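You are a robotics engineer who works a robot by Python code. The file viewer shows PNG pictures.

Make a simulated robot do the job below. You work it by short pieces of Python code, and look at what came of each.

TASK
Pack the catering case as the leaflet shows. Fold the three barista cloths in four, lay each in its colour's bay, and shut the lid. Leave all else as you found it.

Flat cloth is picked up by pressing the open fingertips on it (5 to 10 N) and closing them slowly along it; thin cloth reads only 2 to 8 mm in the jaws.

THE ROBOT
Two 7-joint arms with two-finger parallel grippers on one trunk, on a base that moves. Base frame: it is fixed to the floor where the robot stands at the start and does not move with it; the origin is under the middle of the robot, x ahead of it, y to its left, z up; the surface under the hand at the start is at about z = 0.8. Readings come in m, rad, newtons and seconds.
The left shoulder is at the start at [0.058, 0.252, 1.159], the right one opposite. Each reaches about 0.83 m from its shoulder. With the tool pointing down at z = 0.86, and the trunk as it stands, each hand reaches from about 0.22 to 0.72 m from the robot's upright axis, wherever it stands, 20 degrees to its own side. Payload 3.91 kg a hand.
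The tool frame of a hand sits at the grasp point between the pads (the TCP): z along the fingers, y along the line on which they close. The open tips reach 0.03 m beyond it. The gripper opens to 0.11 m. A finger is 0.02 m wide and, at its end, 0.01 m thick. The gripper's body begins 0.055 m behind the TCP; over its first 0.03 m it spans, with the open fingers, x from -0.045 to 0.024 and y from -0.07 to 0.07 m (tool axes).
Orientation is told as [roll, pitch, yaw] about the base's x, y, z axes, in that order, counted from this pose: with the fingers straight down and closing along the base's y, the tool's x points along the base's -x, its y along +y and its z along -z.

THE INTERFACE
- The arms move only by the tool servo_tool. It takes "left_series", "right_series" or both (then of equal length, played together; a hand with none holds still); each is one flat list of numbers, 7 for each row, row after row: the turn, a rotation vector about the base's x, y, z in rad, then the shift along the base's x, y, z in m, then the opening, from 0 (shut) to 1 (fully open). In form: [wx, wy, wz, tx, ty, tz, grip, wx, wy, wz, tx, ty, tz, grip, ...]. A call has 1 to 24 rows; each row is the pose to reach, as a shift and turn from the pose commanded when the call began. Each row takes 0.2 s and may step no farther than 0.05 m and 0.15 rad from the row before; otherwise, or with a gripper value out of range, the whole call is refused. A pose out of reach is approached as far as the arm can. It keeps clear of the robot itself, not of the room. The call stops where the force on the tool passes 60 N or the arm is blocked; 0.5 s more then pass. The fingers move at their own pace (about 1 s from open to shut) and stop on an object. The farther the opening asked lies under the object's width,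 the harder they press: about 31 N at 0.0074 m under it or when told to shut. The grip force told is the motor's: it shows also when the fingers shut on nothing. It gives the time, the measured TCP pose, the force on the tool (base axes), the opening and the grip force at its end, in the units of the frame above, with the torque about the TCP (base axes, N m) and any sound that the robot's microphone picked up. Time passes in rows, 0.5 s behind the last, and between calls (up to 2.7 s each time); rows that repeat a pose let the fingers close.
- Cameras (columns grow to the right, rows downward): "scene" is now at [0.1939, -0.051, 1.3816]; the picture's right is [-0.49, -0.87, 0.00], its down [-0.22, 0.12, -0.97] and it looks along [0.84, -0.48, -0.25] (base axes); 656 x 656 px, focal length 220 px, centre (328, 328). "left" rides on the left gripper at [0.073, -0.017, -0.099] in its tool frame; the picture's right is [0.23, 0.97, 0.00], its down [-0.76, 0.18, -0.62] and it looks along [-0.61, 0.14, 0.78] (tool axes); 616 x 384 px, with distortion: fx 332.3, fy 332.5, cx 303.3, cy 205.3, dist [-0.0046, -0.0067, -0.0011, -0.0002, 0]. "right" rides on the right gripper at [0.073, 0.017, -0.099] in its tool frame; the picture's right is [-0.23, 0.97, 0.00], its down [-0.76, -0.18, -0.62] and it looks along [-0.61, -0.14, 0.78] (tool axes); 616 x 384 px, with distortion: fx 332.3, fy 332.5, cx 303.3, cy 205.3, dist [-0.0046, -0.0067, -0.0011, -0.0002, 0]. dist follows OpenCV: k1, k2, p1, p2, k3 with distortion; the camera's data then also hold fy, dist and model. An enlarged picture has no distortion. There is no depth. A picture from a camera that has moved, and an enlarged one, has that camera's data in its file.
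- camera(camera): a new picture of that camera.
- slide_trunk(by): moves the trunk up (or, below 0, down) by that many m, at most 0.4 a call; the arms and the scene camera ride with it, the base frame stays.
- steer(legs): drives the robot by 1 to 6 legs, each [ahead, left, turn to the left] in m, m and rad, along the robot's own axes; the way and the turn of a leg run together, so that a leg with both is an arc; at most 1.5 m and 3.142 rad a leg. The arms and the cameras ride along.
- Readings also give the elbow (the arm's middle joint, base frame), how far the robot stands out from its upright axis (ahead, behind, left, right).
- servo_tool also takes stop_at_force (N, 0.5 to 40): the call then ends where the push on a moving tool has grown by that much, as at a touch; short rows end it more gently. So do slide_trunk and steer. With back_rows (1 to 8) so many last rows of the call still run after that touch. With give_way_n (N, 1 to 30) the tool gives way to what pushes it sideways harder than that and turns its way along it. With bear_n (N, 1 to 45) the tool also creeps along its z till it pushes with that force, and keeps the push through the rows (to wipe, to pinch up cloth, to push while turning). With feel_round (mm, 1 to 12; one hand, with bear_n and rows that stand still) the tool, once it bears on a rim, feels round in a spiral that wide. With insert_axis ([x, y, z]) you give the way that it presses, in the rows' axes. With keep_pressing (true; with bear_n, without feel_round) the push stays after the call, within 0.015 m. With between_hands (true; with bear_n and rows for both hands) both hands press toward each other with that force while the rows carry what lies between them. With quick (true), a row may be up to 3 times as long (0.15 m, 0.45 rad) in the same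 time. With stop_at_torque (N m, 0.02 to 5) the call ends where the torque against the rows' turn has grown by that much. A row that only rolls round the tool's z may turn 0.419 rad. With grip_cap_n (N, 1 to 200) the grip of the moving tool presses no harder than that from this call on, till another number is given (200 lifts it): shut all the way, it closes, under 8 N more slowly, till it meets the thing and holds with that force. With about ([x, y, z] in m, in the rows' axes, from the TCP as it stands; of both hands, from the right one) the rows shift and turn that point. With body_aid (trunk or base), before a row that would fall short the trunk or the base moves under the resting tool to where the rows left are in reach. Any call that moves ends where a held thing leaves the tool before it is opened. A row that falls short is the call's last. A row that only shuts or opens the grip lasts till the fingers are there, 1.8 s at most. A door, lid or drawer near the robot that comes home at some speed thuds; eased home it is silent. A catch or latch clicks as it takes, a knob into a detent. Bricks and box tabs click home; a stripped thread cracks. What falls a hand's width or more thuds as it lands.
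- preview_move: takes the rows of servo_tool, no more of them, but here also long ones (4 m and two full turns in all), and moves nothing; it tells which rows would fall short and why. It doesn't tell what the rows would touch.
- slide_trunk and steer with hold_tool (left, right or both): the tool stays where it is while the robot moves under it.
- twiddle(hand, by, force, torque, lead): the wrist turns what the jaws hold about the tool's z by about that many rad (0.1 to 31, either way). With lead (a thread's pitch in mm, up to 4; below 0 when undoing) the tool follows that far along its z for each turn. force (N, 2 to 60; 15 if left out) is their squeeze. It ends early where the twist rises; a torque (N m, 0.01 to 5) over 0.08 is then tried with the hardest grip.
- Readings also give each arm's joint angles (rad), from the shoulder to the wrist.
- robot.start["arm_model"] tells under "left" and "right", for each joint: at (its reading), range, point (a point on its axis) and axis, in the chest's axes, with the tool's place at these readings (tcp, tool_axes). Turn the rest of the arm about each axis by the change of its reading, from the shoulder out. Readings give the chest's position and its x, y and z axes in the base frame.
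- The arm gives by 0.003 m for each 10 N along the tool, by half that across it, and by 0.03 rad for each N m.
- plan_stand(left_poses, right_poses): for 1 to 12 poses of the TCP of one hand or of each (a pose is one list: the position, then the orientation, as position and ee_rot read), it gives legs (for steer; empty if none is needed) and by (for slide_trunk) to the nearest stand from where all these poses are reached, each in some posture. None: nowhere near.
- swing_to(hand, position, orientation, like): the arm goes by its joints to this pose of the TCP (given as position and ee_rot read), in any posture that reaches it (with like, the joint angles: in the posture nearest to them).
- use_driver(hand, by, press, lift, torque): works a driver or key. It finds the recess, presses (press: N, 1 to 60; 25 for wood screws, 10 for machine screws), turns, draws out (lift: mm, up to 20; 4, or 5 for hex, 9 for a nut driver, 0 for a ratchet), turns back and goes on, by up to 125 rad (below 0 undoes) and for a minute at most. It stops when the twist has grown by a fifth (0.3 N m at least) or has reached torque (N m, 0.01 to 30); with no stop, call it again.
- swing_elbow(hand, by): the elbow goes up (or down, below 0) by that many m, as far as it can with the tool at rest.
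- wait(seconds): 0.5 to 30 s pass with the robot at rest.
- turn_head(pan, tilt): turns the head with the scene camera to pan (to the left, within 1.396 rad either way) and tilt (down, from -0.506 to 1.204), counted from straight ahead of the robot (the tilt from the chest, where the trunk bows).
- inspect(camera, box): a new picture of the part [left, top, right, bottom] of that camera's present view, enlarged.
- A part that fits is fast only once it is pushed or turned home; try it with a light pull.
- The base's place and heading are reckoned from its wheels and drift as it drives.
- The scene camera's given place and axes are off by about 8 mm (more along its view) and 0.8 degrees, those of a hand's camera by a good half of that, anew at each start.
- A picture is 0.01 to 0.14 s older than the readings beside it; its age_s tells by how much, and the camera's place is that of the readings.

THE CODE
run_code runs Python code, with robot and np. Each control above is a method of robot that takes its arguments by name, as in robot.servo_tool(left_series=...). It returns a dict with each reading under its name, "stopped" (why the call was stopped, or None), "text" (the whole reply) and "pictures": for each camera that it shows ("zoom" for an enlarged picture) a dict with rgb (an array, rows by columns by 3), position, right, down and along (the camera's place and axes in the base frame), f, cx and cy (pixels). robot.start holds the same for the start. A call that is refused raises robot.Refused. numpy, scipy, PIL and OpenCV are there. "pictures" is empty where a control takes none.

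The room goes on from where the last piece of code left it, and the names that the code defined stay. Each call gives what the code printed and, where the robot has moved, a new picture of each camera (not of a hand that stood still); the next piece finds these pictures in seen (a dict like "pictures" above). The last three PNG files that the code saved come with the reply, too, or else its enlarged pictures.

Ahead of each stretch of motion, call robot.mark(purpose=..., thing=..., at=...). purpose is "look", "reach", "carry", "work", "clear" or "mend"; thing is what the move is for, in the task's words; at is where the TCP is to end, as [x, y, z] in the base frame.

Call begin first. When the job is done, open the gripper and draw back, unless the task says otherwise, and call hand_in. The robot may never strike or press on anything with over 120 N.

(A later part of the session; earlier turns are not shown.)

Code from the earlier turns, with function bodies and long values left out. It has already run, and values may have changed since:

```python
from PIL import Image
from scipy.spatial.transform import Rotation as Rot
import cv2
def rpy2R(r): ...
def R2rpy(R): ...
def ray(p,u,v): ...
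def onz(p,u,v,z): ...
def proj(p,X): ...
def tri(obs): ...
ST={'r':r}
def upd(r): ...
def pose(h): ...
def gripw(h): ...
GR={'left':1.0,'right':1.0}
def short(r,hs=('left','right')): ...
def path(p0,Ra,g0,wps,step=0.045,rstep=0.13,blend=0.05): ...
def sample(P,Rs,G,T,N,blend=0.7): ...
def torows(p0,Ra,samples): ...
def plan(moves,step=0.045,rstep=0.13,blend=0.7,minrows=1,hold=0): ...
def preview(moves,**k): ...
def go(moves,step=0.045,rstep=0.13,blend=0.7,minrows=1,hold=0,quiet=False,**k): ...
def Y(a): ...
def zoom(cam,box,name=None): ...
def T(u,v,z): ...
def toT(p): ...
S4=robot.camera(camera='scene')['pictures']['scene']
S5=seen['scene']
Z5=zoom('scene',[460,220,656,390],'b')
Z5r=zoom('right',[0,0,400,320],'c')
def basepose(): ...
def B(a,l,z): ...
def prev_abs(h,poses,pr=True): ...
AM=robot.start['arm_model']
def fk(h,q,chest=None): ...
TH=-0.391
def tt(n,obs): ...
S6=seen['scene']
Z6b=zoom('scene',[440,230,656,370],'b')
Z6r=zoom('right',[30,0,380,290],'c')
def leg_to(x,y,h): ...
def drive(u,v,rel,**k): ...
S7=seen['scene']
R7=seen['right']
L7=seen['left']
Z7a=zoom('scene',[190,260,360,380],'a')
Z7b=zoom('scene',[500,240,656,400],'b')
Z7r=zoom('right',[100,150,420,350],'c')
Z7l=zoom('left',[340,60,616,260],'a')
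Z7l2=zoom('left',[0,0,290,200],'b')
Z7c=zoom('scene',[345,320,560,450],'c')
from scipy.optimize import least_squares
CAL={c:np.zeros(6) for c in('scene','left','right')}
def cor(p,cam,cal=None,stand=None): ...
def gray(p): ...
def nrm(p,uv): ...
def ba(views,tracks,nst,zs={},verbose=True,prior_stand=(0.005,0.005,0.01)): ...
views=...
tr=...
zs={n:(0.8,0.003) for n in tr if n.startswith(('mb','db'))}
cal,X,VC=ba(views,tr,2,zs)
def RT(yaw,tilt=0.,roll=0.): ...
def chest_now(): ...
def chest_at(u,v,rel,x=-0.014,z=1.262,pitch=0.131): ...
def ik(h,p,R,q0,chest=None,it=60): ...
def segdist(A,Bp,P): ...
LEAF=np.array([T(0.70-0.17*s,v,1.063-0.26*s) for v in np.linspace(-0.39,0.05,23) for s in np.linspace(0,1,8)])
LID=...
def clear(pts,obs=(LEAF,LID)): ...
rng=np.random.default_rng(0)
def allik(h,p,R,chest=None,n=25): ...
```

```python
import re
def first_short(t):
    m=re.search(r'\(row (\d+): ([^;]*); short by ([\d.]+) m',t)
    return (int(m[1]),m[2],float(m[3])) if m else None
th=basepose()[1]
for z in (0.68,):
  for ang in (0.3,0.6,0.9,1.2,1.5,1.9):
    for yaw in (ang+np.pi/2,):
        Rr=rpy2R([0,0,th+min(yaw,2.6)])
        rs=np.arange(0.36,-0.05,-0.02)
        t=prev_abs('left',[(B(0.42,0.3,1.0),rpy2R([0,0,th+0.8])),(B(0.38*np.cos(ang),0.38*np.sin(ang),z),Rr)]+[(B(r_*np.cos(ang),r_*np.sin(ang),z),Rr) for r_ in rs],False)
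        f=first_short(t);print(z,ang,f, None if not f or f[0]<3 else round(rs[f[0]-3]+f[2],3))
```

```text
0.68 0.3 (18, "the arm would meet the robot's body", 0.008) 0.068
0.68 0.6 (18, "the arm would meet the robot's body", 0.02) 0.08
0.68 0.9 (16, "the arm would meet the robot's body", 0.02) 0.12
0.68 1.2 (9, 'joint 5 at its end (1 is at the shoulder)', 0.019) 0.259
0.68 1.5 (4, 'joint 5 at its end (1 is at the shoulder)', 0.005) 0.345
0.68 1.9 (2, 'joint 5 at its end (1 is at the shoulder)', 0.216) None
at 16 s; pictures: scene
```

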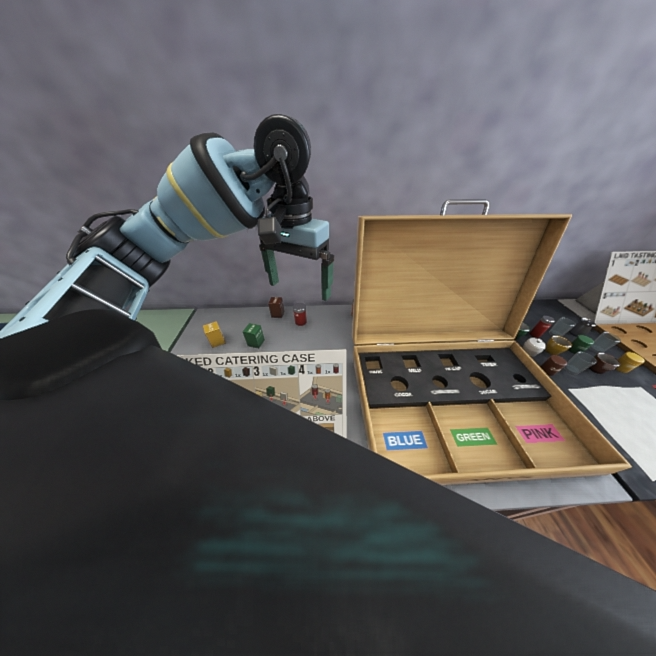

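```python
ch=chest_at(0.30,-0.37,-0.8)
def best(h,p,R,ch,flip=True,zel=None,n=30,show=True):
    out=[s for s in allik(h,p,R,ch,n) if (abs(s[0][6])<2.2 and s[0][5]*s[0][4]*(1 if h=='left' else 1)<0 and s[0][4]>0)==flip]
    out.sort(key=lambda s:s[1][3][2])
    if show:
        for q,pts in out[::max(1,len(out)//5)]: print('  ',np.round(q,2),toT(pts[3]),[float(c) for c in clear(pts)])
    return out
for nm,p,R in [('look',T(0.97,-0.04,1.08),RT(-1.25,0.55)),('mild',T(0.97,0.08,0.865),RT(-1.02,0.0)),('mildp',T(0.797,-0.63,0.88),RT(0,0)),('dark',T(1.13,-0.14,0.865),RT(0,0.4)),('darkp',T(0.797,-0.5,0.88),RT(-1.57,0.4))]:
    print(nm);best('left',p,R,ch)
```

```text
look
   [-0.02  0.93  1.15  1.45  1.2  -1.99 -1.05] [0.6781 0.0091 1.0828] [-0.032, 0.408]
   [-0.15  0.97  1.15  1.45  1.31 -1.91 -1.02] [0.6683 0.0276 1.0956] [-0.016, 0.408]
   [-0.25  0.99  1.16  1.45  1.38 -1.84 -1.01] [0.6615 0.0405 1.1068] [-0.003, 0.408]
   [ 2.72  2.11 -1.95  1.45  1.5  -1.73 -0.99] [0.6521 0.059  1.1276] [0.018, 0.408]
   [ 2.47  2.07 -1.9   1.45  1.64 -1.6  -0.99] [0.6424 0.0785 1.159 ] [0.051, 0.408]
   [-0.78  1.09  1.27  1.45  1.71 -1.54 -1.  ] [0.6394 0.085  1.1734] [0.065, 0.408]
   [-0.82  1.1   1.29  1.45  1.73 -1.51 -1.  ] [0.6382 0.0874 1.1797] [0.071, 0.408]
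mild
   [-0.5   1.19  0.5   0.96  1.41 -1.26 -1.01] [0.6789 0.0521 1.1537] [0.019, 0.455]
   [-0.95  1.44  0.38  0.96  1.97 -0.97 -1.05] [0.711  0.0441 1.2192] [0.078, 0.452]
   [ 1.83  1.64 -2.56  0.96  2.15 -0.9  -1.1 ] [0.7224 0.0351 1.2339] [0.092, 0.449]
   [ 1.8   1.63 -2.53  0.96  2.16 -0.89 -1.1 ] [0.723  0.0345 1.2345] [0.092, 0.448]
   [ 0.62  1.6  -1.47  0.96  2.31 -0.84 -1.15] [0.7322 0.0256 1.2441] [0.102, 0.444]
   [ 0.37  1.61 -1.24  0.96  2.33 -0.84 -1.16] [0.7335 0.0242 1.2454] [0.103, 0.443]
   [ 2.86  1.51  2.48  0.96  2.43 -0.81 -1.2 ] [0.7392 0.0179 1.2505] [0.109, 0.44]
mildp
   [ 0.9   0.2  -0.61  1.18  0.54 -1.76  1.27] [ 0.6907 -0.3419  1.0385] [-0.039, 0.062]
   [ 0.94  0.25 -0.73  1.18  0.67 -1.71  1.33] [ 0.707  -0.3354  1.0505] [-0.051, 0.062]
   [ 1.65  0.35 -2.13  1.18  1.76 -1.02  1.59] [ 0.7729 -0.3646  1.2259] [0.091, 0.062]
   [ 1.82  0.19 -2.55  1.18  2.2  -0.79  1.46] [ 0.7484 -0.4035  1.2742] [0.119, 0.062]
dark
   [ 1.54  1.14 -2.35  0.78  2.11 -0.53  0.36] [ 0.8023 -0.1053  1.2124] [0.108, 0.247]
darkp
   [ 0.37 -0.08  0.26  1.84  0.21 -1.83 -0.95] [ 0.5455 -0.2866  0.9427] [-0.055, 0.058]
   [ 0.38  0.57 -0.31  1.84  0.78 -1.48 -0.34] [ 0.6765 -0.1493  0.9901] [-0.035, 0.058]
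   [ 0.42  0.66 -0.42  1.84  0.84 -1.41 -0.26] [ 0.6973 -0.1376  1.0088] [-0.046, 0.058]
   [ 0.5   0.77 -0.58  1.84  0.92 -1.3  -0.17] [ 0.723  -0.1268  1.0362] [-0.049, 0.058]
   [ 1.85  0.83 -2.46  1.84  1.22 -0.42  0.43] [ 0.8187 -0.2077  1.2721] [0.041, 0.058]
   [ 1.86  0.82 -2.48  1.84  1.22 -0.4   0.44] [ 0.8185 -0.2105  1.2749] [0.041, 0.058]
   [ 1.91  0.78 -2.56  1.84  1.21 -0.35  0.49] [ 0.8171 -0.2227  1.2863] [0.041, 0.058]
at 16 s; pictures: none, as the robot has not moved
```

```python
def simulate(h,samples,q0,chest,p0=None,Ra=None):
    q=np.array(q0,float);out=[]
    for p,R,g in samples:
        q,e,pts=ik(h,p,R,q,chest);out.append((q,e,pts))
    return out
st=robot.start;c0=(np.array(st['chest position']),np.array(st['chest axes']).T)
v=path(np.array(st['left_position']),rpy2R(st['left_ee_rot']),1,[([0.40,0.25,1.13],Y(0))])
o=simulate('left',sample(*v,30),st['left_joint angles'],c0);print(o[-1][0],o[-1][2][3],'actual [2.33, 0.979, -1.454, 2.089, -1.203, 1.812, -1.974] el=[0.2541, 0.5133, 1.2347]')
qn=np.array(ST['r']['left_joint angles'])
qg,e,pts=ik('left',T(0.97,-0.04,1.10),RT(-1.25,0.55),[1.7,1.6,-2.0,1.4,2.0,-1.2,-1.0],ch);print(qg,e,toT(pts[3]),clear(pts))
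for s in np.linspace(0,1,9):
    t,Rt,pts,_=fk('left',qn+(qg-qn)*s,ch);print(round(s,2),toT(t),toT(pts[5]),toT(pts[3]))
```

```text
[ 2.1376  0.9386 -1.1996  2.0714 -1.2504  1.9464 -1.932 ] [0.2737 0.5041 1.1985] actual [2.33, 0.979, -1.454, 2.089, -1.203, 1.812, -1.974] el=[0.2541, 0.5133, 1.2347]
[ 1.9174  2.0027 -1.6502  1.448   1.9333 -1.3805 -1.027 ] 3.797542042958717e-06 [0.6347 0.0989 1.233 ] [np.float64(0.12), np.float64(0.408)]
0.0 [ 0.7576 -0.482   1.2182] [ 0.7584 -0.482   1.4082] [ 0.8185 -0.2111  1.2731]
0.12 [ 0.7239 -0.5003  1.2413] [ 0.8132 -0.4462  1.4001] [ 0.8167 -0.1633  1.2768]
0.25 [ 0.7386 -0.5196  1.3155] [ 0.8637 -0.3981  1.3908] [ 0.8081 -0.1161  1.2782]
0.38 [ 0.8306 -0.5114  1.3972] [ 0.9072 -0.3385  1.3794] [ 0.793  -0.0705  1.2772]
0.5 [ 0.9733 -0.4446  1.4299] [ 0.9409 -0.269   1.365 ] [ 0.7716 -0.0276  1.2735]
0.62 [ 1.097  -0.3211  1.3827] [ 0.9624 -0.1919  1.3467] [0.7444 0.0117 1.2672]
0.75 [ 1.1376 -0.1842  1.2738] [ 0.9699 -0.1101  1.3237] [0.7121 0.0464 1.2582]
0.88 [ 1.0822 -0.0855  1.1604] [ 0.9622 -0.0268  1.2956] [0.6752 0.0758 1.2467]
1.0 [ 0.97 -0.04  1.1 ] [0.9387 0.0542 1.262 ] [0.6347 0.0989 1.233 ]
at 16 s; pictures: none, as the robot has not moved
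```

```python
cn=chest_now()
pl,Rl=T(0.93,-0.02,1.12),RT(-1.25,0.55)
qg,e,pts=ik('left',pl,Rl,[1.7,1.6,-1.6,1.4,1.7,-1.4,-1.0],cn);print(qg,e,toT(pts[3]),clear(pts))
p0=pose('left')[0]
for s in np.linspace(0,1,9):
    t,Rt,pts,_=fk('left',qn+(qg-qn)*s,cn);print(round(s,2),toT(t),toT(pts[5]),toT(pts[3]),round(segdist(p0,pl,t[None]),3),clear(pts),round(np.linalg.norm(LID-t,axis=1).min(),3))
```

```text
[ 1.7473  1.4455 -1.5511  1.3302  1.9838 -1.2804 -0.9015] 1.9435797455785993e-06 [0.6044 0.1651 1.2618] [np.float64(0.162), np.float64(0.433)]
0.0 [ 0.7241 -0.279   1.2176] [ 0.7245 -0.2786  1.4076] [ 0.7057 -0.0019  1.2722] 0.002 [np.float64(0.149), np.float64(0.267)] 0.295
0.12 [ 0.6837 -0.3254  1.2373] [ 0.7621 -0.2542  1.395 ] [0.6988 0.0216 1.2718] 0.064 [np.float64(0.149), np.float64(0.256)] 0.313
0.25 [ 0.6892 -0.3613  1.3082] [ 0.7972 -0.2232  1.3812] [0.6901 0.0446 1.2712] 0.127 [np.float64(0.149), np.float64(0.244)] 0.316
0.38 [ 0.7668 -0.3643  1.3853] [ 0.8287 -0.1857  1.3664] [0.6798 0.067  1.2704] 0.192 [np.float64(0.149), np.float64(0.232)] 0.267
0.5 [ 0.8927 -0.3175  1.4144] [ 0.8557 -0.1424  1.3506] [0.6678 0.0886 1.2692] 0.261 [np.float64(0.152), np.float64(0.234)] 0.211
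0.62 [ 1.0066 -0.2282  1.3692] [ 0.8769 -0.0938  1.3341] [0.6542 0.1094 1.2678] 0.28 [np.float64(0.156), np.float64(0.265)] 0.23
0.75 [ 1.0531 -0.1292  1.2699] [ 0.8917 -0.0408  1.317 ] [0.6391 0.1291 1.2661] 0.217 [np.float64(0.158), np.float64(0.319)] 0.311
0.88 [ 1.0177 -0.0564  1.1697] [0.8991 0.0155 1.2996] [0.6225 0.1477 1.2641] 0.107 [np.float64(0.16), np.float64(0.379)] 0.384
1.0 [ 0.93 -0.02  1.12] [0.8988 0.0742 1.282 ] [0.6044 0.1651 1.2618] 0.0 [np.float64(0.162), np.float64(0.433)] 0.421
at 16 s; pictures: none, as the robot has not moved
```

```python
robot.mark(purpose='reach',thing='MILD box',at=pl.tolist())
try:
    r=upd(robot.swing_to(hand='left',position=pl.tolist(),orientation=R2rpy(Rl).tolist(),like=qg.tolist()));short(r,['left'])
except robot.Refused as e: print('refused',e)
```

```text
left: p=[ 0.8532 -0.3725  1.1186] rpy=[ 0.    -0.55  -1.642] F=[0.1, 0.4, -0.3] T=[0.01, -0.01, -0.01] w=0.1097 gf=0.0 q=[1.628, 1.445, -1.417, 1.332, 1.965, -1.29, -0.897] el=[0.6224, -0.0776, 1.2587]
t=22.4 base=[0.1206, -0.3758, -0.908] chest=[0.1108, -0.3638, 1.2605] trunk=[-0.512, 0.002] stopped=None
at 22 s; pictures: scene, left
```

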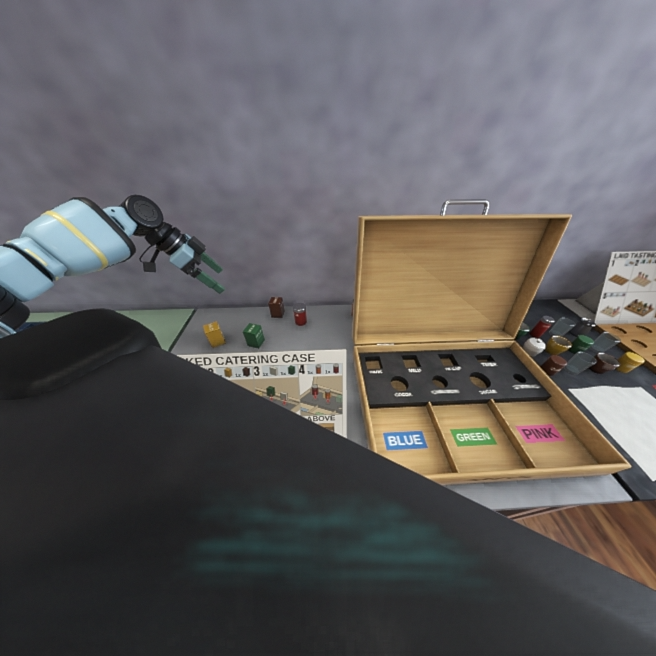

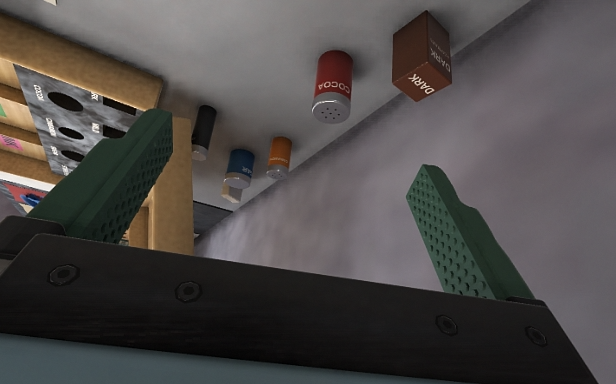

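```python
L8=seen['left']
Z8=zoom('left',[150,70,330,230],'a')
Z8b=zoom('left',[280,0,480,140],'b')
Z8c=zoom('left',[0,30,210,220],'c')
```

```text
at 22 s; pictures: a.png, b.png, c.png
```

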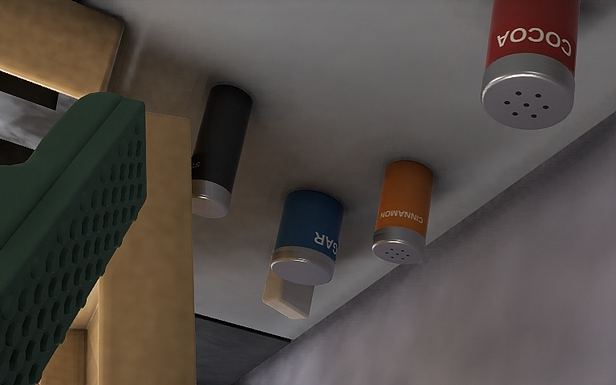

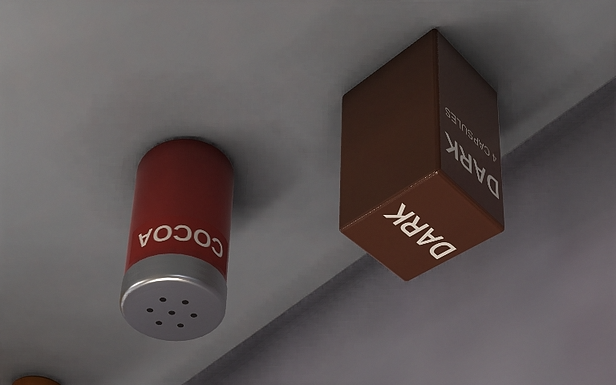

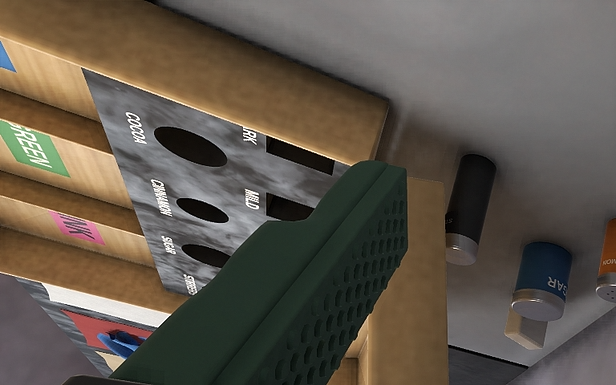

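```python
views.update(Z8=(Z8,'left',0),Z8b=(Z8b,'left',0),Z8c=(Z8c,'left',0),L7=(L7,'left',0))
tr['cocoa']+=[('Z8b',173,312)]
tr['cocoap']+=[('Z8c',191,146)];tr['cinnp']+=[('Z8c',203,210)]
tr['pkNL']+=[('Z8c',267,136)];tr['pkFL']+=[('Z8c',335,159)];tr['pmNL']+=[('Z8c',267,192)]
tr.update(kNL=[('Z7a',304,264),('Z8b',438,172)],kNR=[('Z7a',353,265),('Z8b',340,229)],kFR2=[('Z7a',358,240),('Z8b',407,280)],kFL2=[('Z7a',312,239),('Z8b',504,230)],
 kbNL=[('Z7a',314,318),('Z8b',436,29)],kbNR=[('Z7a',356,321),('Z8b',343,96)])
zs.update(kbNL=(0.8,0.003),kbNR=(0.8,0.003))
cal,X,VC=ba(views,tr,2,zs);CAL.update(cal)
for n in X:
    if n[0] in 'mdk' or n=='cocoa': print(n,toT(X[n]))
z=VC['Z8']
for n,(u,v) in dict(stirr=(232,85),sugar=(316,190),cinn=(409,160),caseBL=(124,22)).items(): print(n,'near bottom',toT(onz(z,u,v,0.8)))
for n,(u,v),zz in [('stirr',(209,207),0.9),('stirr',(209,207),0.91),('sugar',(302,271),0.88),('sugar',(302,271),0.89),('cinn',(398,252),0.88),('cinn',(398,252),0.89),('timer',(287,310),0.86),('timer',(287,310),0.87)]: print(n,zz,toT(onz(z,u,v,zz)))
print('table right back',toT(onz(z,290,341,0.8)))
```

```text
rms 0.614542785441278 n 176
scene [-0.0017  0.0057 -0.0061 -0.0016  0.0062 -0.0059] sd [0.0034 0.0028 0.0028 0.0023 0.0028 0.0029]
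left [-0.0019  0.0009  0.0021 -0.0002  0.0004 -0.0042] sd [0.0033 0.0027 0.0031 0.002  0.002  0.0024]
right [-0.0041 -0.0003  0.0008  0.0007  0.0033  0.0095] sd [0.0034 0.0032 0.003  0.0023 0.0023 0.0021]
stands [ 0.0035  0.0012 -0.0079]
  bad pkNL Z8c [-0.7625 -4.0769]
  bad pkFL Z8c [-0.8275 -3.0254]
  bad pmNL Z5 [2.1218 0.0482]
mNL [0.937  0.0902 0.8815]
mNR [0.9619 0.0497 0.8772]
mFR [1.0088 0.0738 0.8735]
mFL [0.9768 0.1078 0.8856]
mbNL [0.9401 0.0922 0.7994]
mbNR [0.9625 0.0496 0.7984]
dN [ 0.9312 -0.0842  0.8706]
dL [ 0.9416 -0.0407  0.8768]
dF [ 0.9911 -0.053   0.8734]
dR [ 0.9769 -0.1001  0.8723]
dbN [ 0.9257 -0.0867  0.8002]
dbL [ 0.9401 -0.0408  0.8009]
dbR [ 0.9699 -0.1028  0.8014]
cocoa [ 1.0713 -0.2434  0.8873]
kFL [ 0.5761 -0.8604  0.8168]
kNR [ 1.1075 -0.1645  0.8709]
kFR [ 0.5744 -0.9691  0.817 ]
kNL [ 1.111  -0.1126  0.8759]
kFR2 [ 1.1529 -0.1674  0.875 ]
kFL2 [ 1.1556 -0.1164  0.8789]
kbNL [ 1.1092 -0.1108  0.7995]
kbNR [ 1.1021 -0.1594  0.7988]
stirr near bottom [ 0.939  -0.4692  0.8   ]
sugar near bottom [ 1.0488 -0.5817  0.8   ]
cinn near bottom [ 1.0955 -0.4749  0.8   ]
caseBL near bottom [ 0.8558 -0.4461  0.8   ]
stirr 0.9 [ 0.9462 -0.48    0.9   ]
stirr 0.91 [ 0.9435 -0.4588  0.91  ]
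sugar 0.88 [ 1.0537 -0.5913  0.88  ]
sugar 0.89 [ 1.0475 -0.5677  0.89  ]
cinn 0.88 [ 1.1046 -0.4894  0.88  ]
cinn 0.89 [ 1.0966 -0.4693  0.89  ]
timer 0.86 [ 1.0898 -0.7599  0.86  ]
timer 0.87 [ 1.0829 -0.7323  0.87  ]
table right back [ 1.1781 -1.0542  0.8   ]
at 22 s; pictures: none, as the robot has not moved
```

```python
def boxpts(x,dims):
    u,v,a=x;A,Bb,H=dims;c,s=np.cos(a),np.sin(a);o={}
    for n,(i,j) in dict(NL=(-1,1),NR=(-1,-1),FR=(1,-1),FL=(1,1)).items():
        du,dv=i*A/2,j*Bb/2
        o[n]=T(u+c*du-s*dv,v+s*du+c*dv,0.8+H);o['b'+n]=T(u+c*du-s*dv,v+s*du+c*dv,0.8)
    return o
bo=dict(mild=dict(NL='mNL',NR='mNR',FR='mFR',FL='mFL',bNL='mbNL',bNR='mbNR'),decaf=dict(NR='dN',NL='dL',FL='dF',FR='dR',bNR='dbN',bNL='dbL',bFR='dbR'),dark=dict(NL='kNL',NR='kNR',FR='kFR2',FL='kFL2',bNL='kbNL',bNR='kbNR'))
def res(x):
    e=[]
    for i,(b,m) in enumerate(bo.items()):
        P=boxpts(x[3*i:3*i+3],x[9:12])
        for k,n in m.items():
            for v_,a,b_ in tr[n]: e+=list(proj(VC[v_],P[k])-[a,b_])
    return np.array(e)
s=least_squares(res,[0.97,0.08,0.55,0.96,-0.07,-0.33,1.13,-0.14,0,0.047,0.047,0.075],loss='soft_l1');print(s.x,np.sqrt((s.fun**2).mean()))
BOX=s.x.copy()
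for n in X:
    if n[0]=='p' or n.endswith('p'): print(n,toT(X[n]), [np.round(toT(onz(VC[v_],a,b_,0.843))[:2],4) for v_,a,b_ in tr[n]])
```

```text
[ 0.9722  0.0815  0.4604  0.9565 -0.0713 -0.3117  1.1295 -0.1381 -0.1363  0.0485  0.0487  0.0778] 1.3773138558153395
pkNL [ 0.7752 -0.4728  0.8466] [array([ 0.775 , -0.4717]), array([ 0.7761, -0.4742]), array([ 0.7776, -0.474 ]), array([ 0.7755, -0.4967])]
pkFL [ 0.8267 -0.474   0.8485] [array([ 0.8292, -0.4753]), array([ 0.8282, -0.4754]), array([ 0.8332, -0.4757]), array([ 0.828 , -0.4938])]
pkNR [ 0.7632 -0.5199  0.8588] [array([ 0.7746, -0.5256]), array([ 0.7753, -0.523 ])]
pkFR [ 0.8171 -0.5224  0.8566] [array([ 0.8278, -0.5272]), array([ 0.8296, -0.5253])]
pmNL [ 0.7744 -0.6025  0.8422] [array([ 0.7742, -0.6022]), array([ 0.7748, -0.6039]), array([ 0.7729, -0.6011]), array([ 0.7736, -0.598 ]), array([ 0.7736, -0.6027]), array([ 0.7743, -0.6009])]
pmNR [ 0.7729 -0.655   0.8437] [array([ 0.7739, -0.6559]), array([ 0.773 , -0.6562]), array([ 0.7728, -0.6554]), array([ 0.7736, -0.6552]), array([ 0.7734, -0.6535])]
pmFL [ 0.8262 -0.6043  0.8428] [array([ 0.8265, -0.604 ]), array([ 0.8251, -0.604 ]), array([ 0.8252, -0.6038]), array([ 0.8279, -0.6041])]
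pmFR [ 0.8222 -0.6541  0.8469] [array([ 0.8265, -0.657 ]), array([ 0.8251, -0.6562]), array([ 0.8252, -0.6604]), array([ 0.8266, -0.6551])]
pdNL [ 0.7741 -0.7347  0.841 ] [array([ 0.7735, -0.7349]), array([ 0.7734, -0.7325]), array([ 0.7727, -0.733 ]), array([ 0.7735, -0.7294]), array([ 0.7709, -0.7324])]
pdNR [ 0.7721 -0.7861  0.8437] [array([ 0.7732, -0.7884]), array([ 0.7723, -0.7867]), array([ 0.7726, -0.7862]), array([ 0.7735, -0.7879]), array([ 0.771 , -0.7846])]
pdFR [ 0.825  -0.7886  0.8426] [array([ 0.8236, -0.788 ]), array([ 0.8253, -0.7882]), array([ 0.825 , -0.7877]), array([ 0.8236, -0.7893]), array([ 0.8247, -0.7871])]
pdFL [ 0.8257 -0.7357  0.8421] [array([ 0.8251, -0.7349]), array([ 0.8254, -0.7349]), array([ 0.825 , -0.7353]), array([ 0.8236, -0.7336]), array([ 0.8256, -0.7349])]
ptFL [ 0.8113 -0.8629  0.8435] [array([ 0.8119, -0.8634]), array([ 0.813 , -0.8642]), array([ 0.8111, -0.8634])]
ptFR [ 0.8102 -0.9194  0.8451] [array([ 0.8117, -0.921 ]), array([ 0.813 , -0.9217]), array([ 0.8111, -0.9239]), array([ 0.8153, -0.921 ])]
ptNR [ 0.7805 -0.9176  0.8456] [array([ 0.7824, -0.9215]), array([ 0.7838, -0.9207]), array([ 0.7837, -0.9229]), array([ 0.7823, -0.9176])]
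ptNL [ 0.784  -0.8628  0.8425] [array([ 0.7829, -0.862 ]), array([ 0.7839, -0.863 ]), array([ 0.7838, -0.8616])]
cocoap [ 0.7152 -0.5638  0.8423] [array([ 0.7158, -0.5632]), array([ 0.7152, -0.5634]), array([ 0.7138, -0.5629]), array([ 0.7137, -0.564 ]), array([ 0.7154, -0.5638]), array([ 0.7153, -0.5648]), array([ 0.7154, -0.5602])]
cinnp [ 0.7136 -0.693   0.8437] [array([ 0.7142, -0.6937]), array([ 0.7139, -0.6936]), array([ 0.7135, -0.6944]), array([ 0.7133, -0.692 ]), array([ 0.7152, -0.6954]), array([ 0.7146, -0.6934]), array([ 0.7132, -0.6924]), array([ 0.714 , -0.6918])]
stirp [ 0.7113 -0.9552  0.8443] [array([ 0.7114, -0.9549]), array([ 0.713 , -0.9587]), array([ 0.7134, -0.9583]), array([ 0.7118, -0.9564]), array([ 0.7121, -0.9558])]
sugp [ 0.7111 -0.8232  0.8445] [array([ 0.7128, -0.8243]), array([ 0.7115, -0.8253]), array([ 0.7123, -0.8257])]
at 22 s; pictures: none, as the robot has not moved
```

```python
Zlid=zoom('scene',[340,180,600,360],'a')
views.update(S7=(S7,'scene',0),S6=(S6,'scene',1),S5=(S5,'scene',1),S4=(S4,'scene',1),Zlid=(Zlid,'scene',0))
```

```text
at 22 s; pictures: a.png
```

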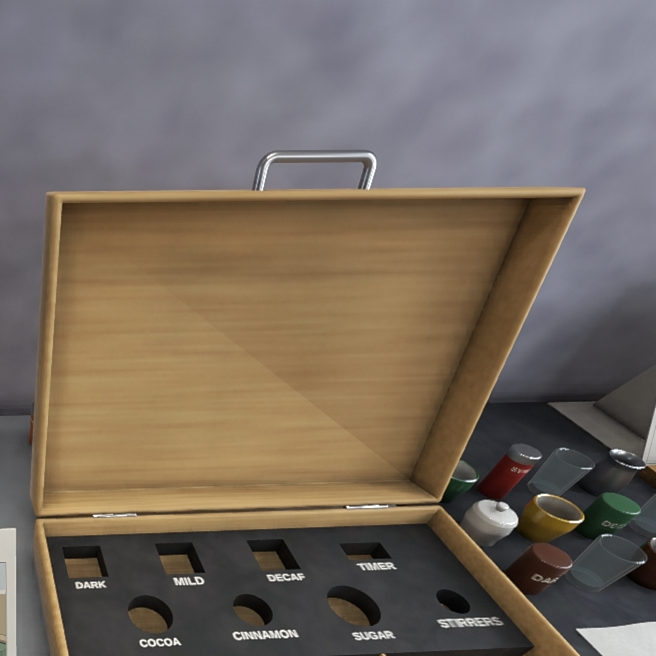

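```python
tr.update(lidTL=[('Zlid',51,192),('S6',472,124),('S5',523,71),('S4',611,299)],
 hanL=[('Zlid',267,157),('S6',563,108),('S5',631,51)],hanR=[('Zlid',371,157),('S6',603,108)],
 hingeL=[('Zlid',115,515),('Z7c',124,204),('Z6r',432,329),('Z5r',390,337)],hingeR=[('Zlid',367,507),('Z7c',428,193),('Z6b',343,207),('Z5',452,149),('R7',453,220)],
 caseFL=[('Z6b',100,462),('Z6r',445,14),('Z5',177,494),('Z5r',404,25)],caseBL=[('Zlid',35,519),('Z6r',504,319),('Z5r',460,325),('Z7l2',466,290)],
 caseFR=[('S7',631,466),('R7',264,104)],leafTR=[('Z7a',603,441),('Z7l2',315,77),('Z6b',62,156),('Z5',132,59),('Z6r',568,309)])
cal,X,VC=ba(views,tr,2,zs);CAL.update(cal)
for n in 'lidTL hanL hanR hingeL hingeR caseFL caseBL caseFR leafTR'.split(): print(n,toT(X[n]))
print('lidTR',toT(onz(VC['Zlid'],585,189,X['lidTL'][2])))
```

```text
rms 0.6622582718251494 n 209
scene [ 0.0006  0.0044 -0.0052  0.0005  0.0086 -0.0049] sd [0.0024 0.0023 0.0025 0.0019 0.0021 0.0024]
left [-0.0024  0.0004  0.0031 -0.0003 -0.0003 -0.0032] sd [0.0029 0.0024 0.0028 0.0017 0.0018 0.0022]
right [-0.002  -0.0019  0.0024  0.0012  0.0036  0.011 ] sd [0.0029 0.003  0.0027 0.0022 0.002  0.0019]
stands [ 0.0031  0.0006 -0.0069]
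  bad pkNL Z8c [-0.6608 -4.1732]
  bad pkFL Z8c [-0.7342 -3.0575]
  bad pmNL Z5 [2.1148 0.0031]
  bad lidTL S6 [ 3.1262 -0.7331]
  bad caseFL Z6r [2.3757 1.7815]
  bad caseFL Z5r [1.7136 3.1086]
lidTL [ 0.9534 -0.436   1.2598]
hanL [ 0.9746 -0.6644  1.2862]
hanR [ 0.9711 -0.7752  1.2863]
hingeL [ 0.8508 -0.5482  0.877 ]
hingeR [ 0.8494 -0.909   0.8735]
caseFL [ 0.4559 -0.4297  0.8776]
caseBL [ 0.8562 -0.4404  0.8715]
caseFR [ 0.4502 -1.0056  0.8766]
leafTR [ 0.6696 -0.3767  1.066 ]
lidTR [ 0.9453 -1.0118  1.2598]
at 22 s; pictures: none, as the robot has not moved
```

```python
LEAF=np.array([T(0.672-0.14*s,v,1.066-0.266*s) for v in np.linspace(-0.378,0.056,44) for s in np.linspace(0,1,14)]+[T(0.672+0.03*s,v,1.0-0.2*s) for v in (-0.3,-0.16,-0.02) for s in np.linspace(0,1,8)])
def lidpts(ang):
    a=np.array([-np.cos(ang),np.sin(ang)]);n=np.array([np.sin(ang),np.cos(ang)]);o=[]
    for s in np.linspace(0,0.40,27):
        for v in np.linspace(-1.012,-0.436,30):
            for d in ((0,0.025,0.05) if (s<0.01 or s>0.39 or v<-1.0 or v>-0.44) else (0.04,0.05)):
                w=a*s+n*d;o.append(T(0.85+w[0],v,0.875+w[1]))
    return np.array(o)
LID=lidpts(np.radians(105))
WALL=np.array([T(1.19,v,z) for v in np.linspace(-1.1,0.3,71) for z in np.linspace(0.8,1.4,31)])
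def handpts(h,p,R,w=0.11):
    sg=-1 if h=='left' else 1
    o=[([0,s*(w/2+0.006),z],0.012) for s in(-1,1) for z in(0.02,0,-0.02,-0.04)]
    o+=[([x,y,z],0.018) for x in(-0.028,0.007) for y in(-0.053,-0.02,0.02,0.053) for z in(-0.072,-0.09)]
    o+=[([0.08,sg*0.018,-0.108],0.03),([0,0,-0.125],0.045),([0,0,-0.19],0.052)]
    return np.array([p+R@np.array(a) for a,_ in o]),np.array([b for _,b in o])
from scipy.spatial import cKDTree
def check(h,wps,obs=None,chest=None,q0=None,start=None,**k):
    obs=obs or dict(leaf=LEAF,lid=LID,wall=WALL)
    p0,Ra=start or pose(h);v=path(p0,Ra,GR[h],wps,k.get('step',0.045),k.get('rstep',0.13));N=int(np.ceil(v[3][-1]))
    S=sample(*v,N*2,k.get('blend',0.7));o=simulate(h,S,ST['r'][h+'_joint angles'] if q0 is None else q0,chest or chest_now())
    out={}
    for n,O in obs.items():
        kd=cKDTree(O);mh=min((kd.query(hp)[0]-rr).min() for hp,rr in (handpts(h,p,R,0.11*g) for p,R,g in S))
        ma=min(min(segdist(x[2][1],x[2][3],O)-0.055,segdist(x[2][3],x[2][5],O)-0.055) for x in o);out[n]=(round(float(mh),3),round(float(ma),3))
    print('rows',N,'hand/arm clearance',out,'max err',round(max(x[1] for x in o),4),'q end',np.round(o[-1][0],2),'elbow',toT(o[-1][2][3]))
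    return o[-1][0]
robot.mark(purpose='reach',thing='MILD box',at=T(0.972,0.081,0.98).tolist())
drive(0.295,-0.36,-0.8,hold_tool='left')
check('left',[(T(0.972,0.081,0.99),RT(-1.11,0),0.8),(T(0.972,0.081,0.872),RT(-1.11,0),0.8)])
```

```text
left: p=[ 0.8509 -0.3741  1.1204] rpy=[ 0.002 -0.55  -1.642] F=[0.3, 0.0, -0.2] T=[0.01, -0.02, -0.01] w=0.1097 gf=0.1 q=[1.679, 2.103, -1.492, 1.574, 2.049, -1.326, -1.028] el=[0.5993, -0.112, 1.2647]
right: p=[-0.1147 -0.9873  1.2549] rpy=[ 0.002  0.001 -1.186] F=[0.9, 0.0, -0.4] T=[-0.01, -0.03, -0.02] w=0.1099 gf=0.1 q=[-0.253, 2.222, 0.456, 1.637, 2.166, -1.52, 0.325] el=[-0.2935, -0.7384, 1.4419]
t=25.7 base=[0.1356, -0.4478, -1.187] chest=[0.1295, -0.4308, 1.26] trunk=[-0.512, 0.003] stopped=None
leg [ 0.068 -0.022 -0.283] dt 3.3000000000000007 base uv [ 0.296  -0.3623  0.    ] rel -0.796
rows 7 hand/arm clearance {'leaf': (0.198, 0.115), 'lid': (0.386, 0.441), 'wall': (0.14, 0.163)} max err 0.0001 q end [ 1.4   1.61 -2.12  0.96  2.17 -0.91 -1.17] elbow [0.7218 0.0408 1.2383]
at 26 s; pictures: scene, right
```

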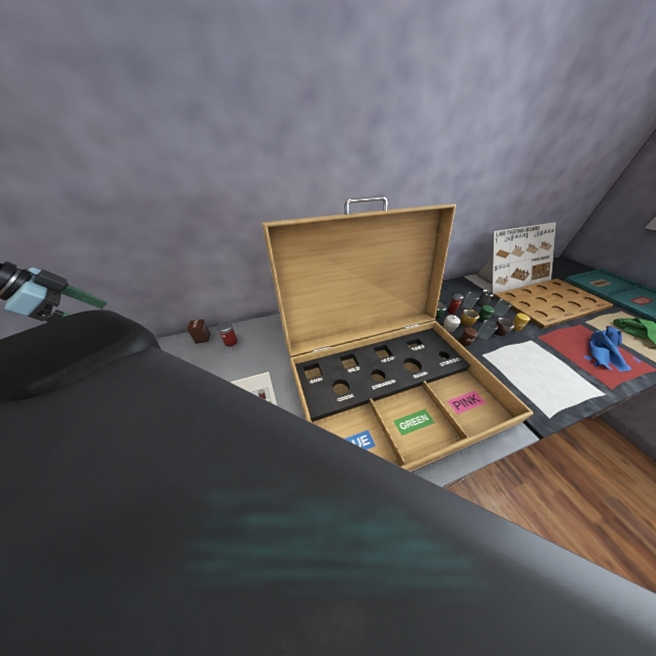

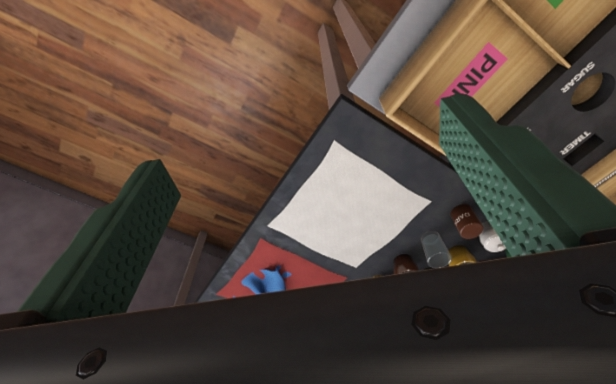

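```python
Z9=zoom('scene',[470,260,656,430],'a')
Z9c=zoom('scene',[280,300,540,480])
go({'left':[(T(0.972,0.081,0.955),RT(-1.11,0),0.8)]})
def overlay(p,pts,name,scale=1,lines=()):
    im=np.ascontiguousarray(p['rgb']).copy()
    if scale!=1: im=cv2.resize(im,None,fx=scale,fy=scale,interpolation=cv2.INTER_CUBIC)
    f=lambda P:tuple(np.round(((proj(p,P)+0.5)*scale-0.5)*16).astype(int).tolist())
    for P in pts: cv2.circle(im,f(P),40,(255,0,255),1,cv2.LINE_AA,4)
    for L in lines:
        for a,b in zip(L[:-1],L[1:]): cv2.line(im,f(a),f(b),(0,255,255),1,cv2.LINE_AA,4)
    Image.fromarray(im).save(name+'.png')
Z10=zoom('left',[190,0,430,150])
P=boxpts(BOX[0:3],BOX[9:12]);overlay(cor(Z10,'left'),P.values(),'b',1.5)
```

```text
left: p=[ 0.9302 -0.2947  0.954 ] rpy=[-0.003 -0.004 -1.505] F=[0.0, -0.3, 0.1] T=[0.03, 0.0, -0.01] w=0.088 gf=0.1 q=[1.452, 1.784, -1.817, 1.124, 1.854, -1.155, -1.045] el=[0.6627, -0.1891, 1.2608]
t=27.1 base=[0.1356, -0.4479, -1.187] chest=[0.1297, -0.4308, 1.26] trunk=[-0.512, 0.003] stopped=None
  left joints allow a turn about the tool's z of: [1.92, -4.014]
at 27 s; pictures: scene, left, a.png, b.png
```

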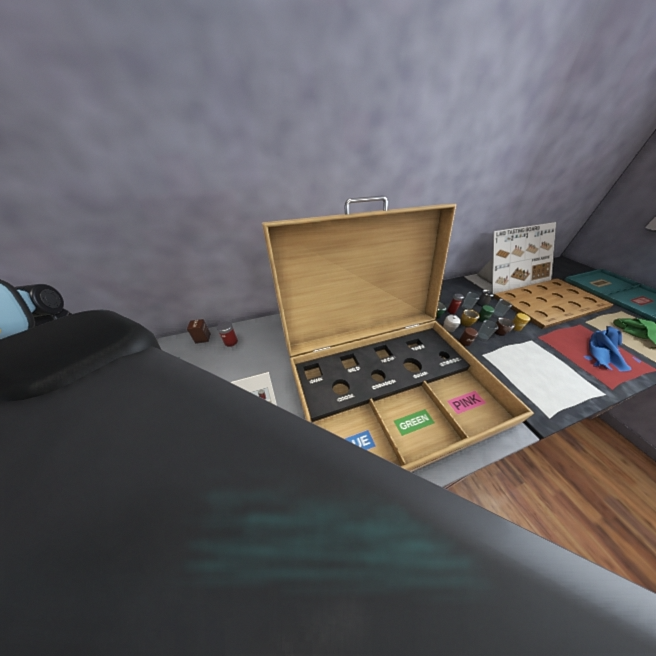

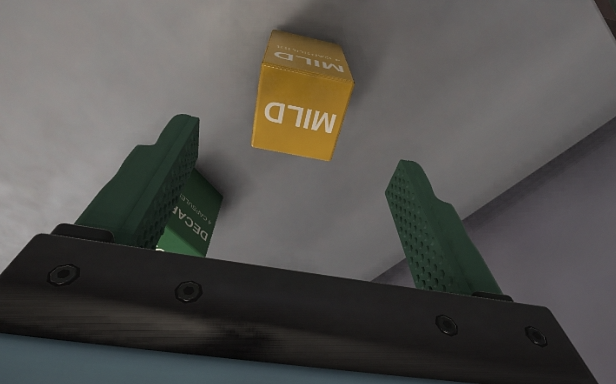

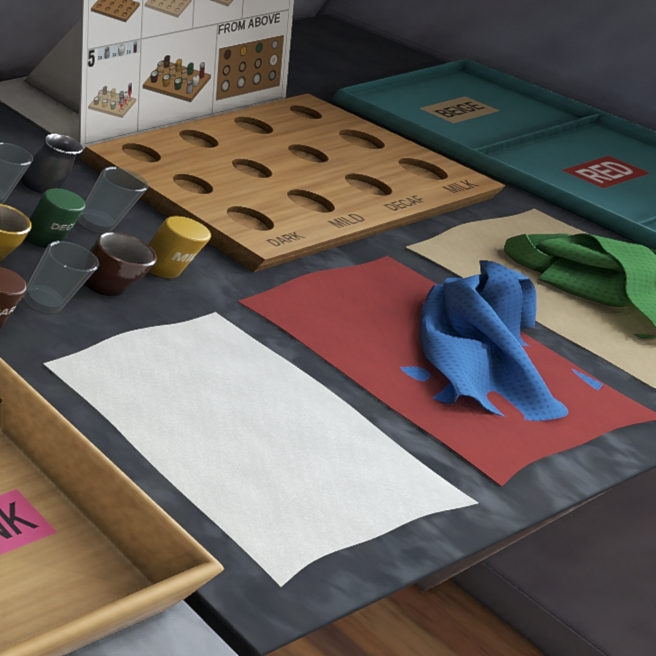

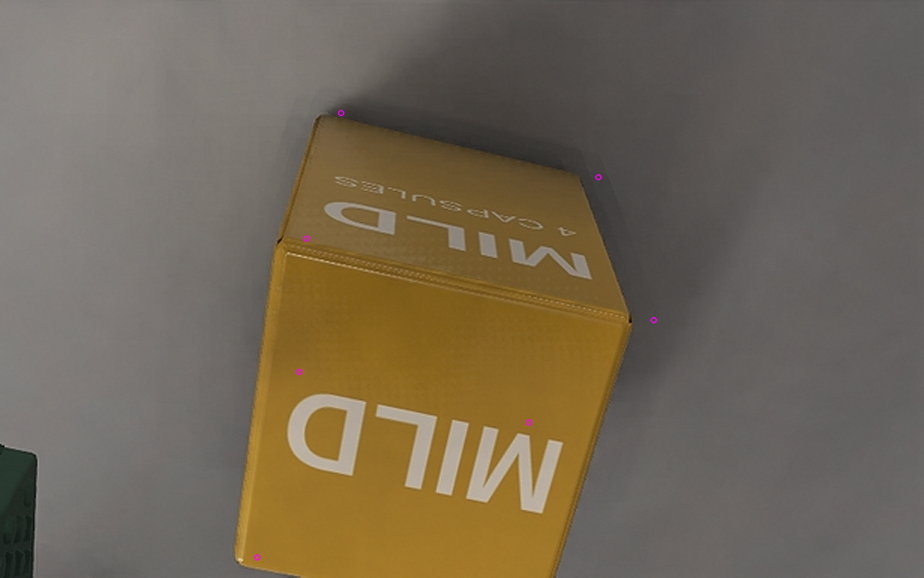

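```python
def fitbox(obs,x0,dims,freeH=False):
    def res(x):
        P=boxpts(x[:3],[dims[0],dims[1],x[3] if freeH else dims[2]])
        return np.concatenate([(proj(p,P[k])-[a,b])*min(1,700/p['f']) for p,k,a,b in obs])
    s=least_squares(res,list(x0)+([dims[2]] if freeH else []));print('fit',s.x,'rms',np.sqrt((s.fun**2).mean()));return s.x
z=cor(Z10,'left');l=cor(seen['left'] if False else robot.camera(camera='left')['pictures']['left'],'left')
xm=fitbox([(z,'NL',277/1.5,242/1.5),(z,'FL',632/1.5,320/1.5),(z,'NR',236/1.5,561/1.5),(z,'bNL',318/1.5,116/1.5),(z,'bFL',581/1.5,174/1.5),(l,'FR',330.5,161)],BOX[:3],BOX[9:12],True)
```

```text
fit [0.9697 0.0795 0.4737 0.079 ] rms 0.8286560061277901
at 27 s; pictures: none, as the robot has not moved
```

```python
pg=T(xm[0],xm[1],0.872);Rg=RT(xm[2]-np.pi/2,0)
robot.mark(purpose='reach',thing='MILD box',at=pg.tolist())
go({'left':[(pg+[0,0,0.045],Rg,0.75),(pg,Rg,0.7)]},step=0.03,quiet=True)
def grip(h,g,cap=None,n=1,quiet=False):
    k={} if cap is None else dict(grip_cap_n=cap)
    r=upd(robot.servo_tool(**{h+'_series':[0,0,0,0,0,0,g]*n},**k));GR[h]=g
    if not quiet: short(r,[h])
    return r
grip('left',0.0,20)
Zg=zoom('left',[150,60,460,290],'a')
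```

```text
left: p=[ 0.9271 -0.297   0.8731] rpy=[ 0.004  0.005 -1.48 ] F=[-0.4, -0.1, 0.4] T=[0.01, -0.05, 0.01] w=0.0484 gf=17.2 q=[1.361, 1.623, -2.077, 0.997, 2.133, -0.899, -1.126] el=[0.6799, -0.234, 1.2401]
t=29.6 base=[0.1355, -0.4478, -1.187] chest=[0.1294, -0.4307, 1.26] trunk=[-0.512, 0.003] stopped=None
  left joints allow a turn about the tool's z of: [1.745, -4.014]
at 30 s; pictures: scene, left, a.png
```

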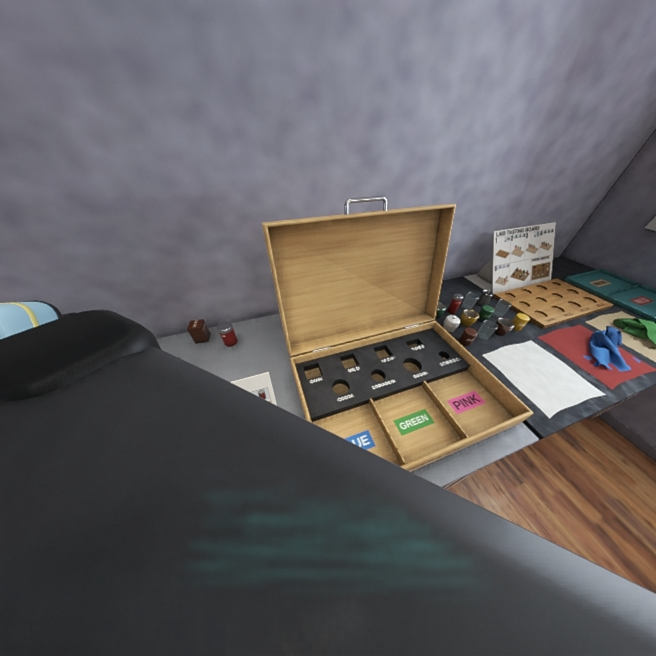

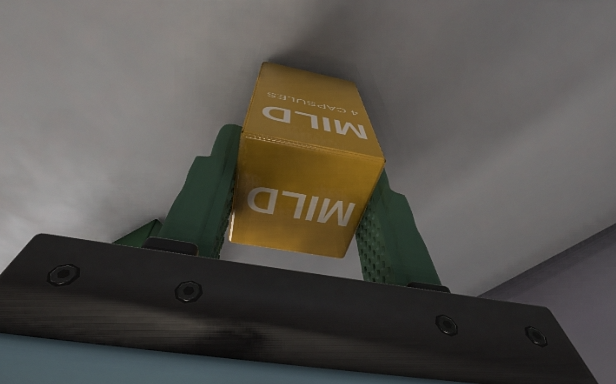

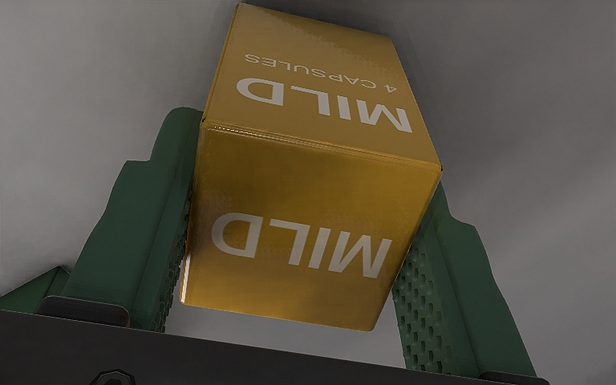

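```python
z=cor(Zg,'left')
xh=fitbox([(z,'NL',200,121),(z,'FL',443,167),(z,'NR',180,304),(z,'FR',372,332),(z,'bNL',238,2),(z,'bFL',390,36)],xm[:3],[0.0486,0.0486,0.079],True)
p,R=pose('left');print('centre in tool',R.T@(T(xh[0],xh[1],0.8)-p),R2rpy(R)[2]-TH+np.pi/2)
wp=[(T(0.97,0.07,0.99),None),(T(0.86,-0.18,1.06),RT(-0.5)),(T(0.80,-0.43,1.06),RT(-0.1)),(T(0.798,-0.61,1.01),RT(-0.012)),(T(0.798,-0.630,0.945),RT(-0.012))]
check('left',wp);preview({'left':wp})
```

```text
fit [0.9677 0.0783 0.4926 0.0781] rms 1.2614539360662893
centre in tool [ 0.0004 -0.0028  0.0731] 0.4817963267948966
rows 21 hand/arm clearance {'leaf': (0.087, 0.076), 'lid': (0.06, 0.081), 'wall': (0.142, 0.165)} max err 0.0 q end [ 1.43  0.43 -1.48  1.21  1.34 -1.46  1.56] elbow [ 0.7705 -0.3251  1.1746]
21 rows: every row is in reach
at 30 s; pictures: scene
```

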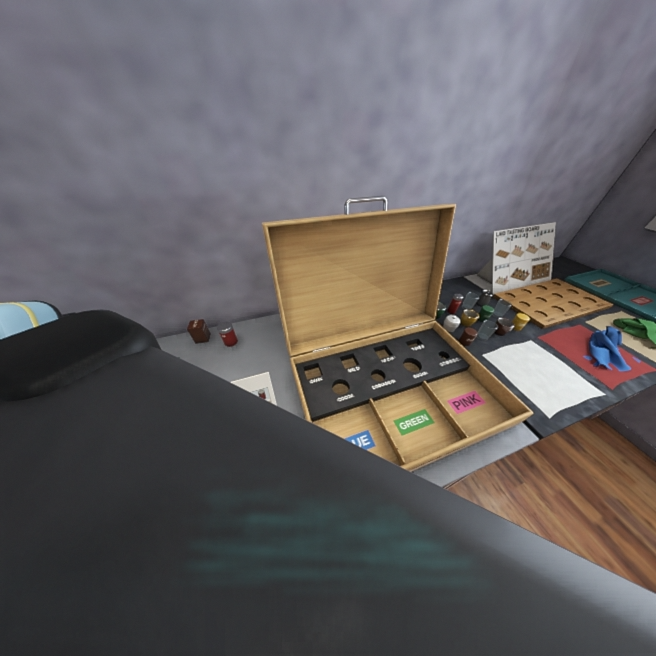

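```python
robot.mark(purpose='carry',thing='MILD box',at=T(0.798,-0.630,0.889).tolist())
go({'left':wp})
L11=robot.camera(camera='left')['pictures']['left']
Z11=zoom('left',[170,0,450,175],'a')
Z11s=zoom('scene',[290,290,420,420],'b')
```

```text
left: p=[ 0.4971 -0.8873  0.947 ] rpy=[-0.007 -0.002 -0.406] F=[0.8, -0.4, 1.0] T=[-0.04, 0.0, 0.02] w=0.0484 gf=17.8 q=[1.454, 0.438, -1.518, 1.223, 1.374, -1.438, 1.573] el=[0.5927, -0.5943, 1.1822]
t=34.4 base=[0.1355, -0.4478, -1.187] chest=[0.1295, -0.4304, 1.26] trunk=[-0.512, 0.003] stopped=None
  left joints allow a turn about the tool's z of: [4.538, -1.396]
at 34 s; pictures: scene, left, a.png, b.png
```

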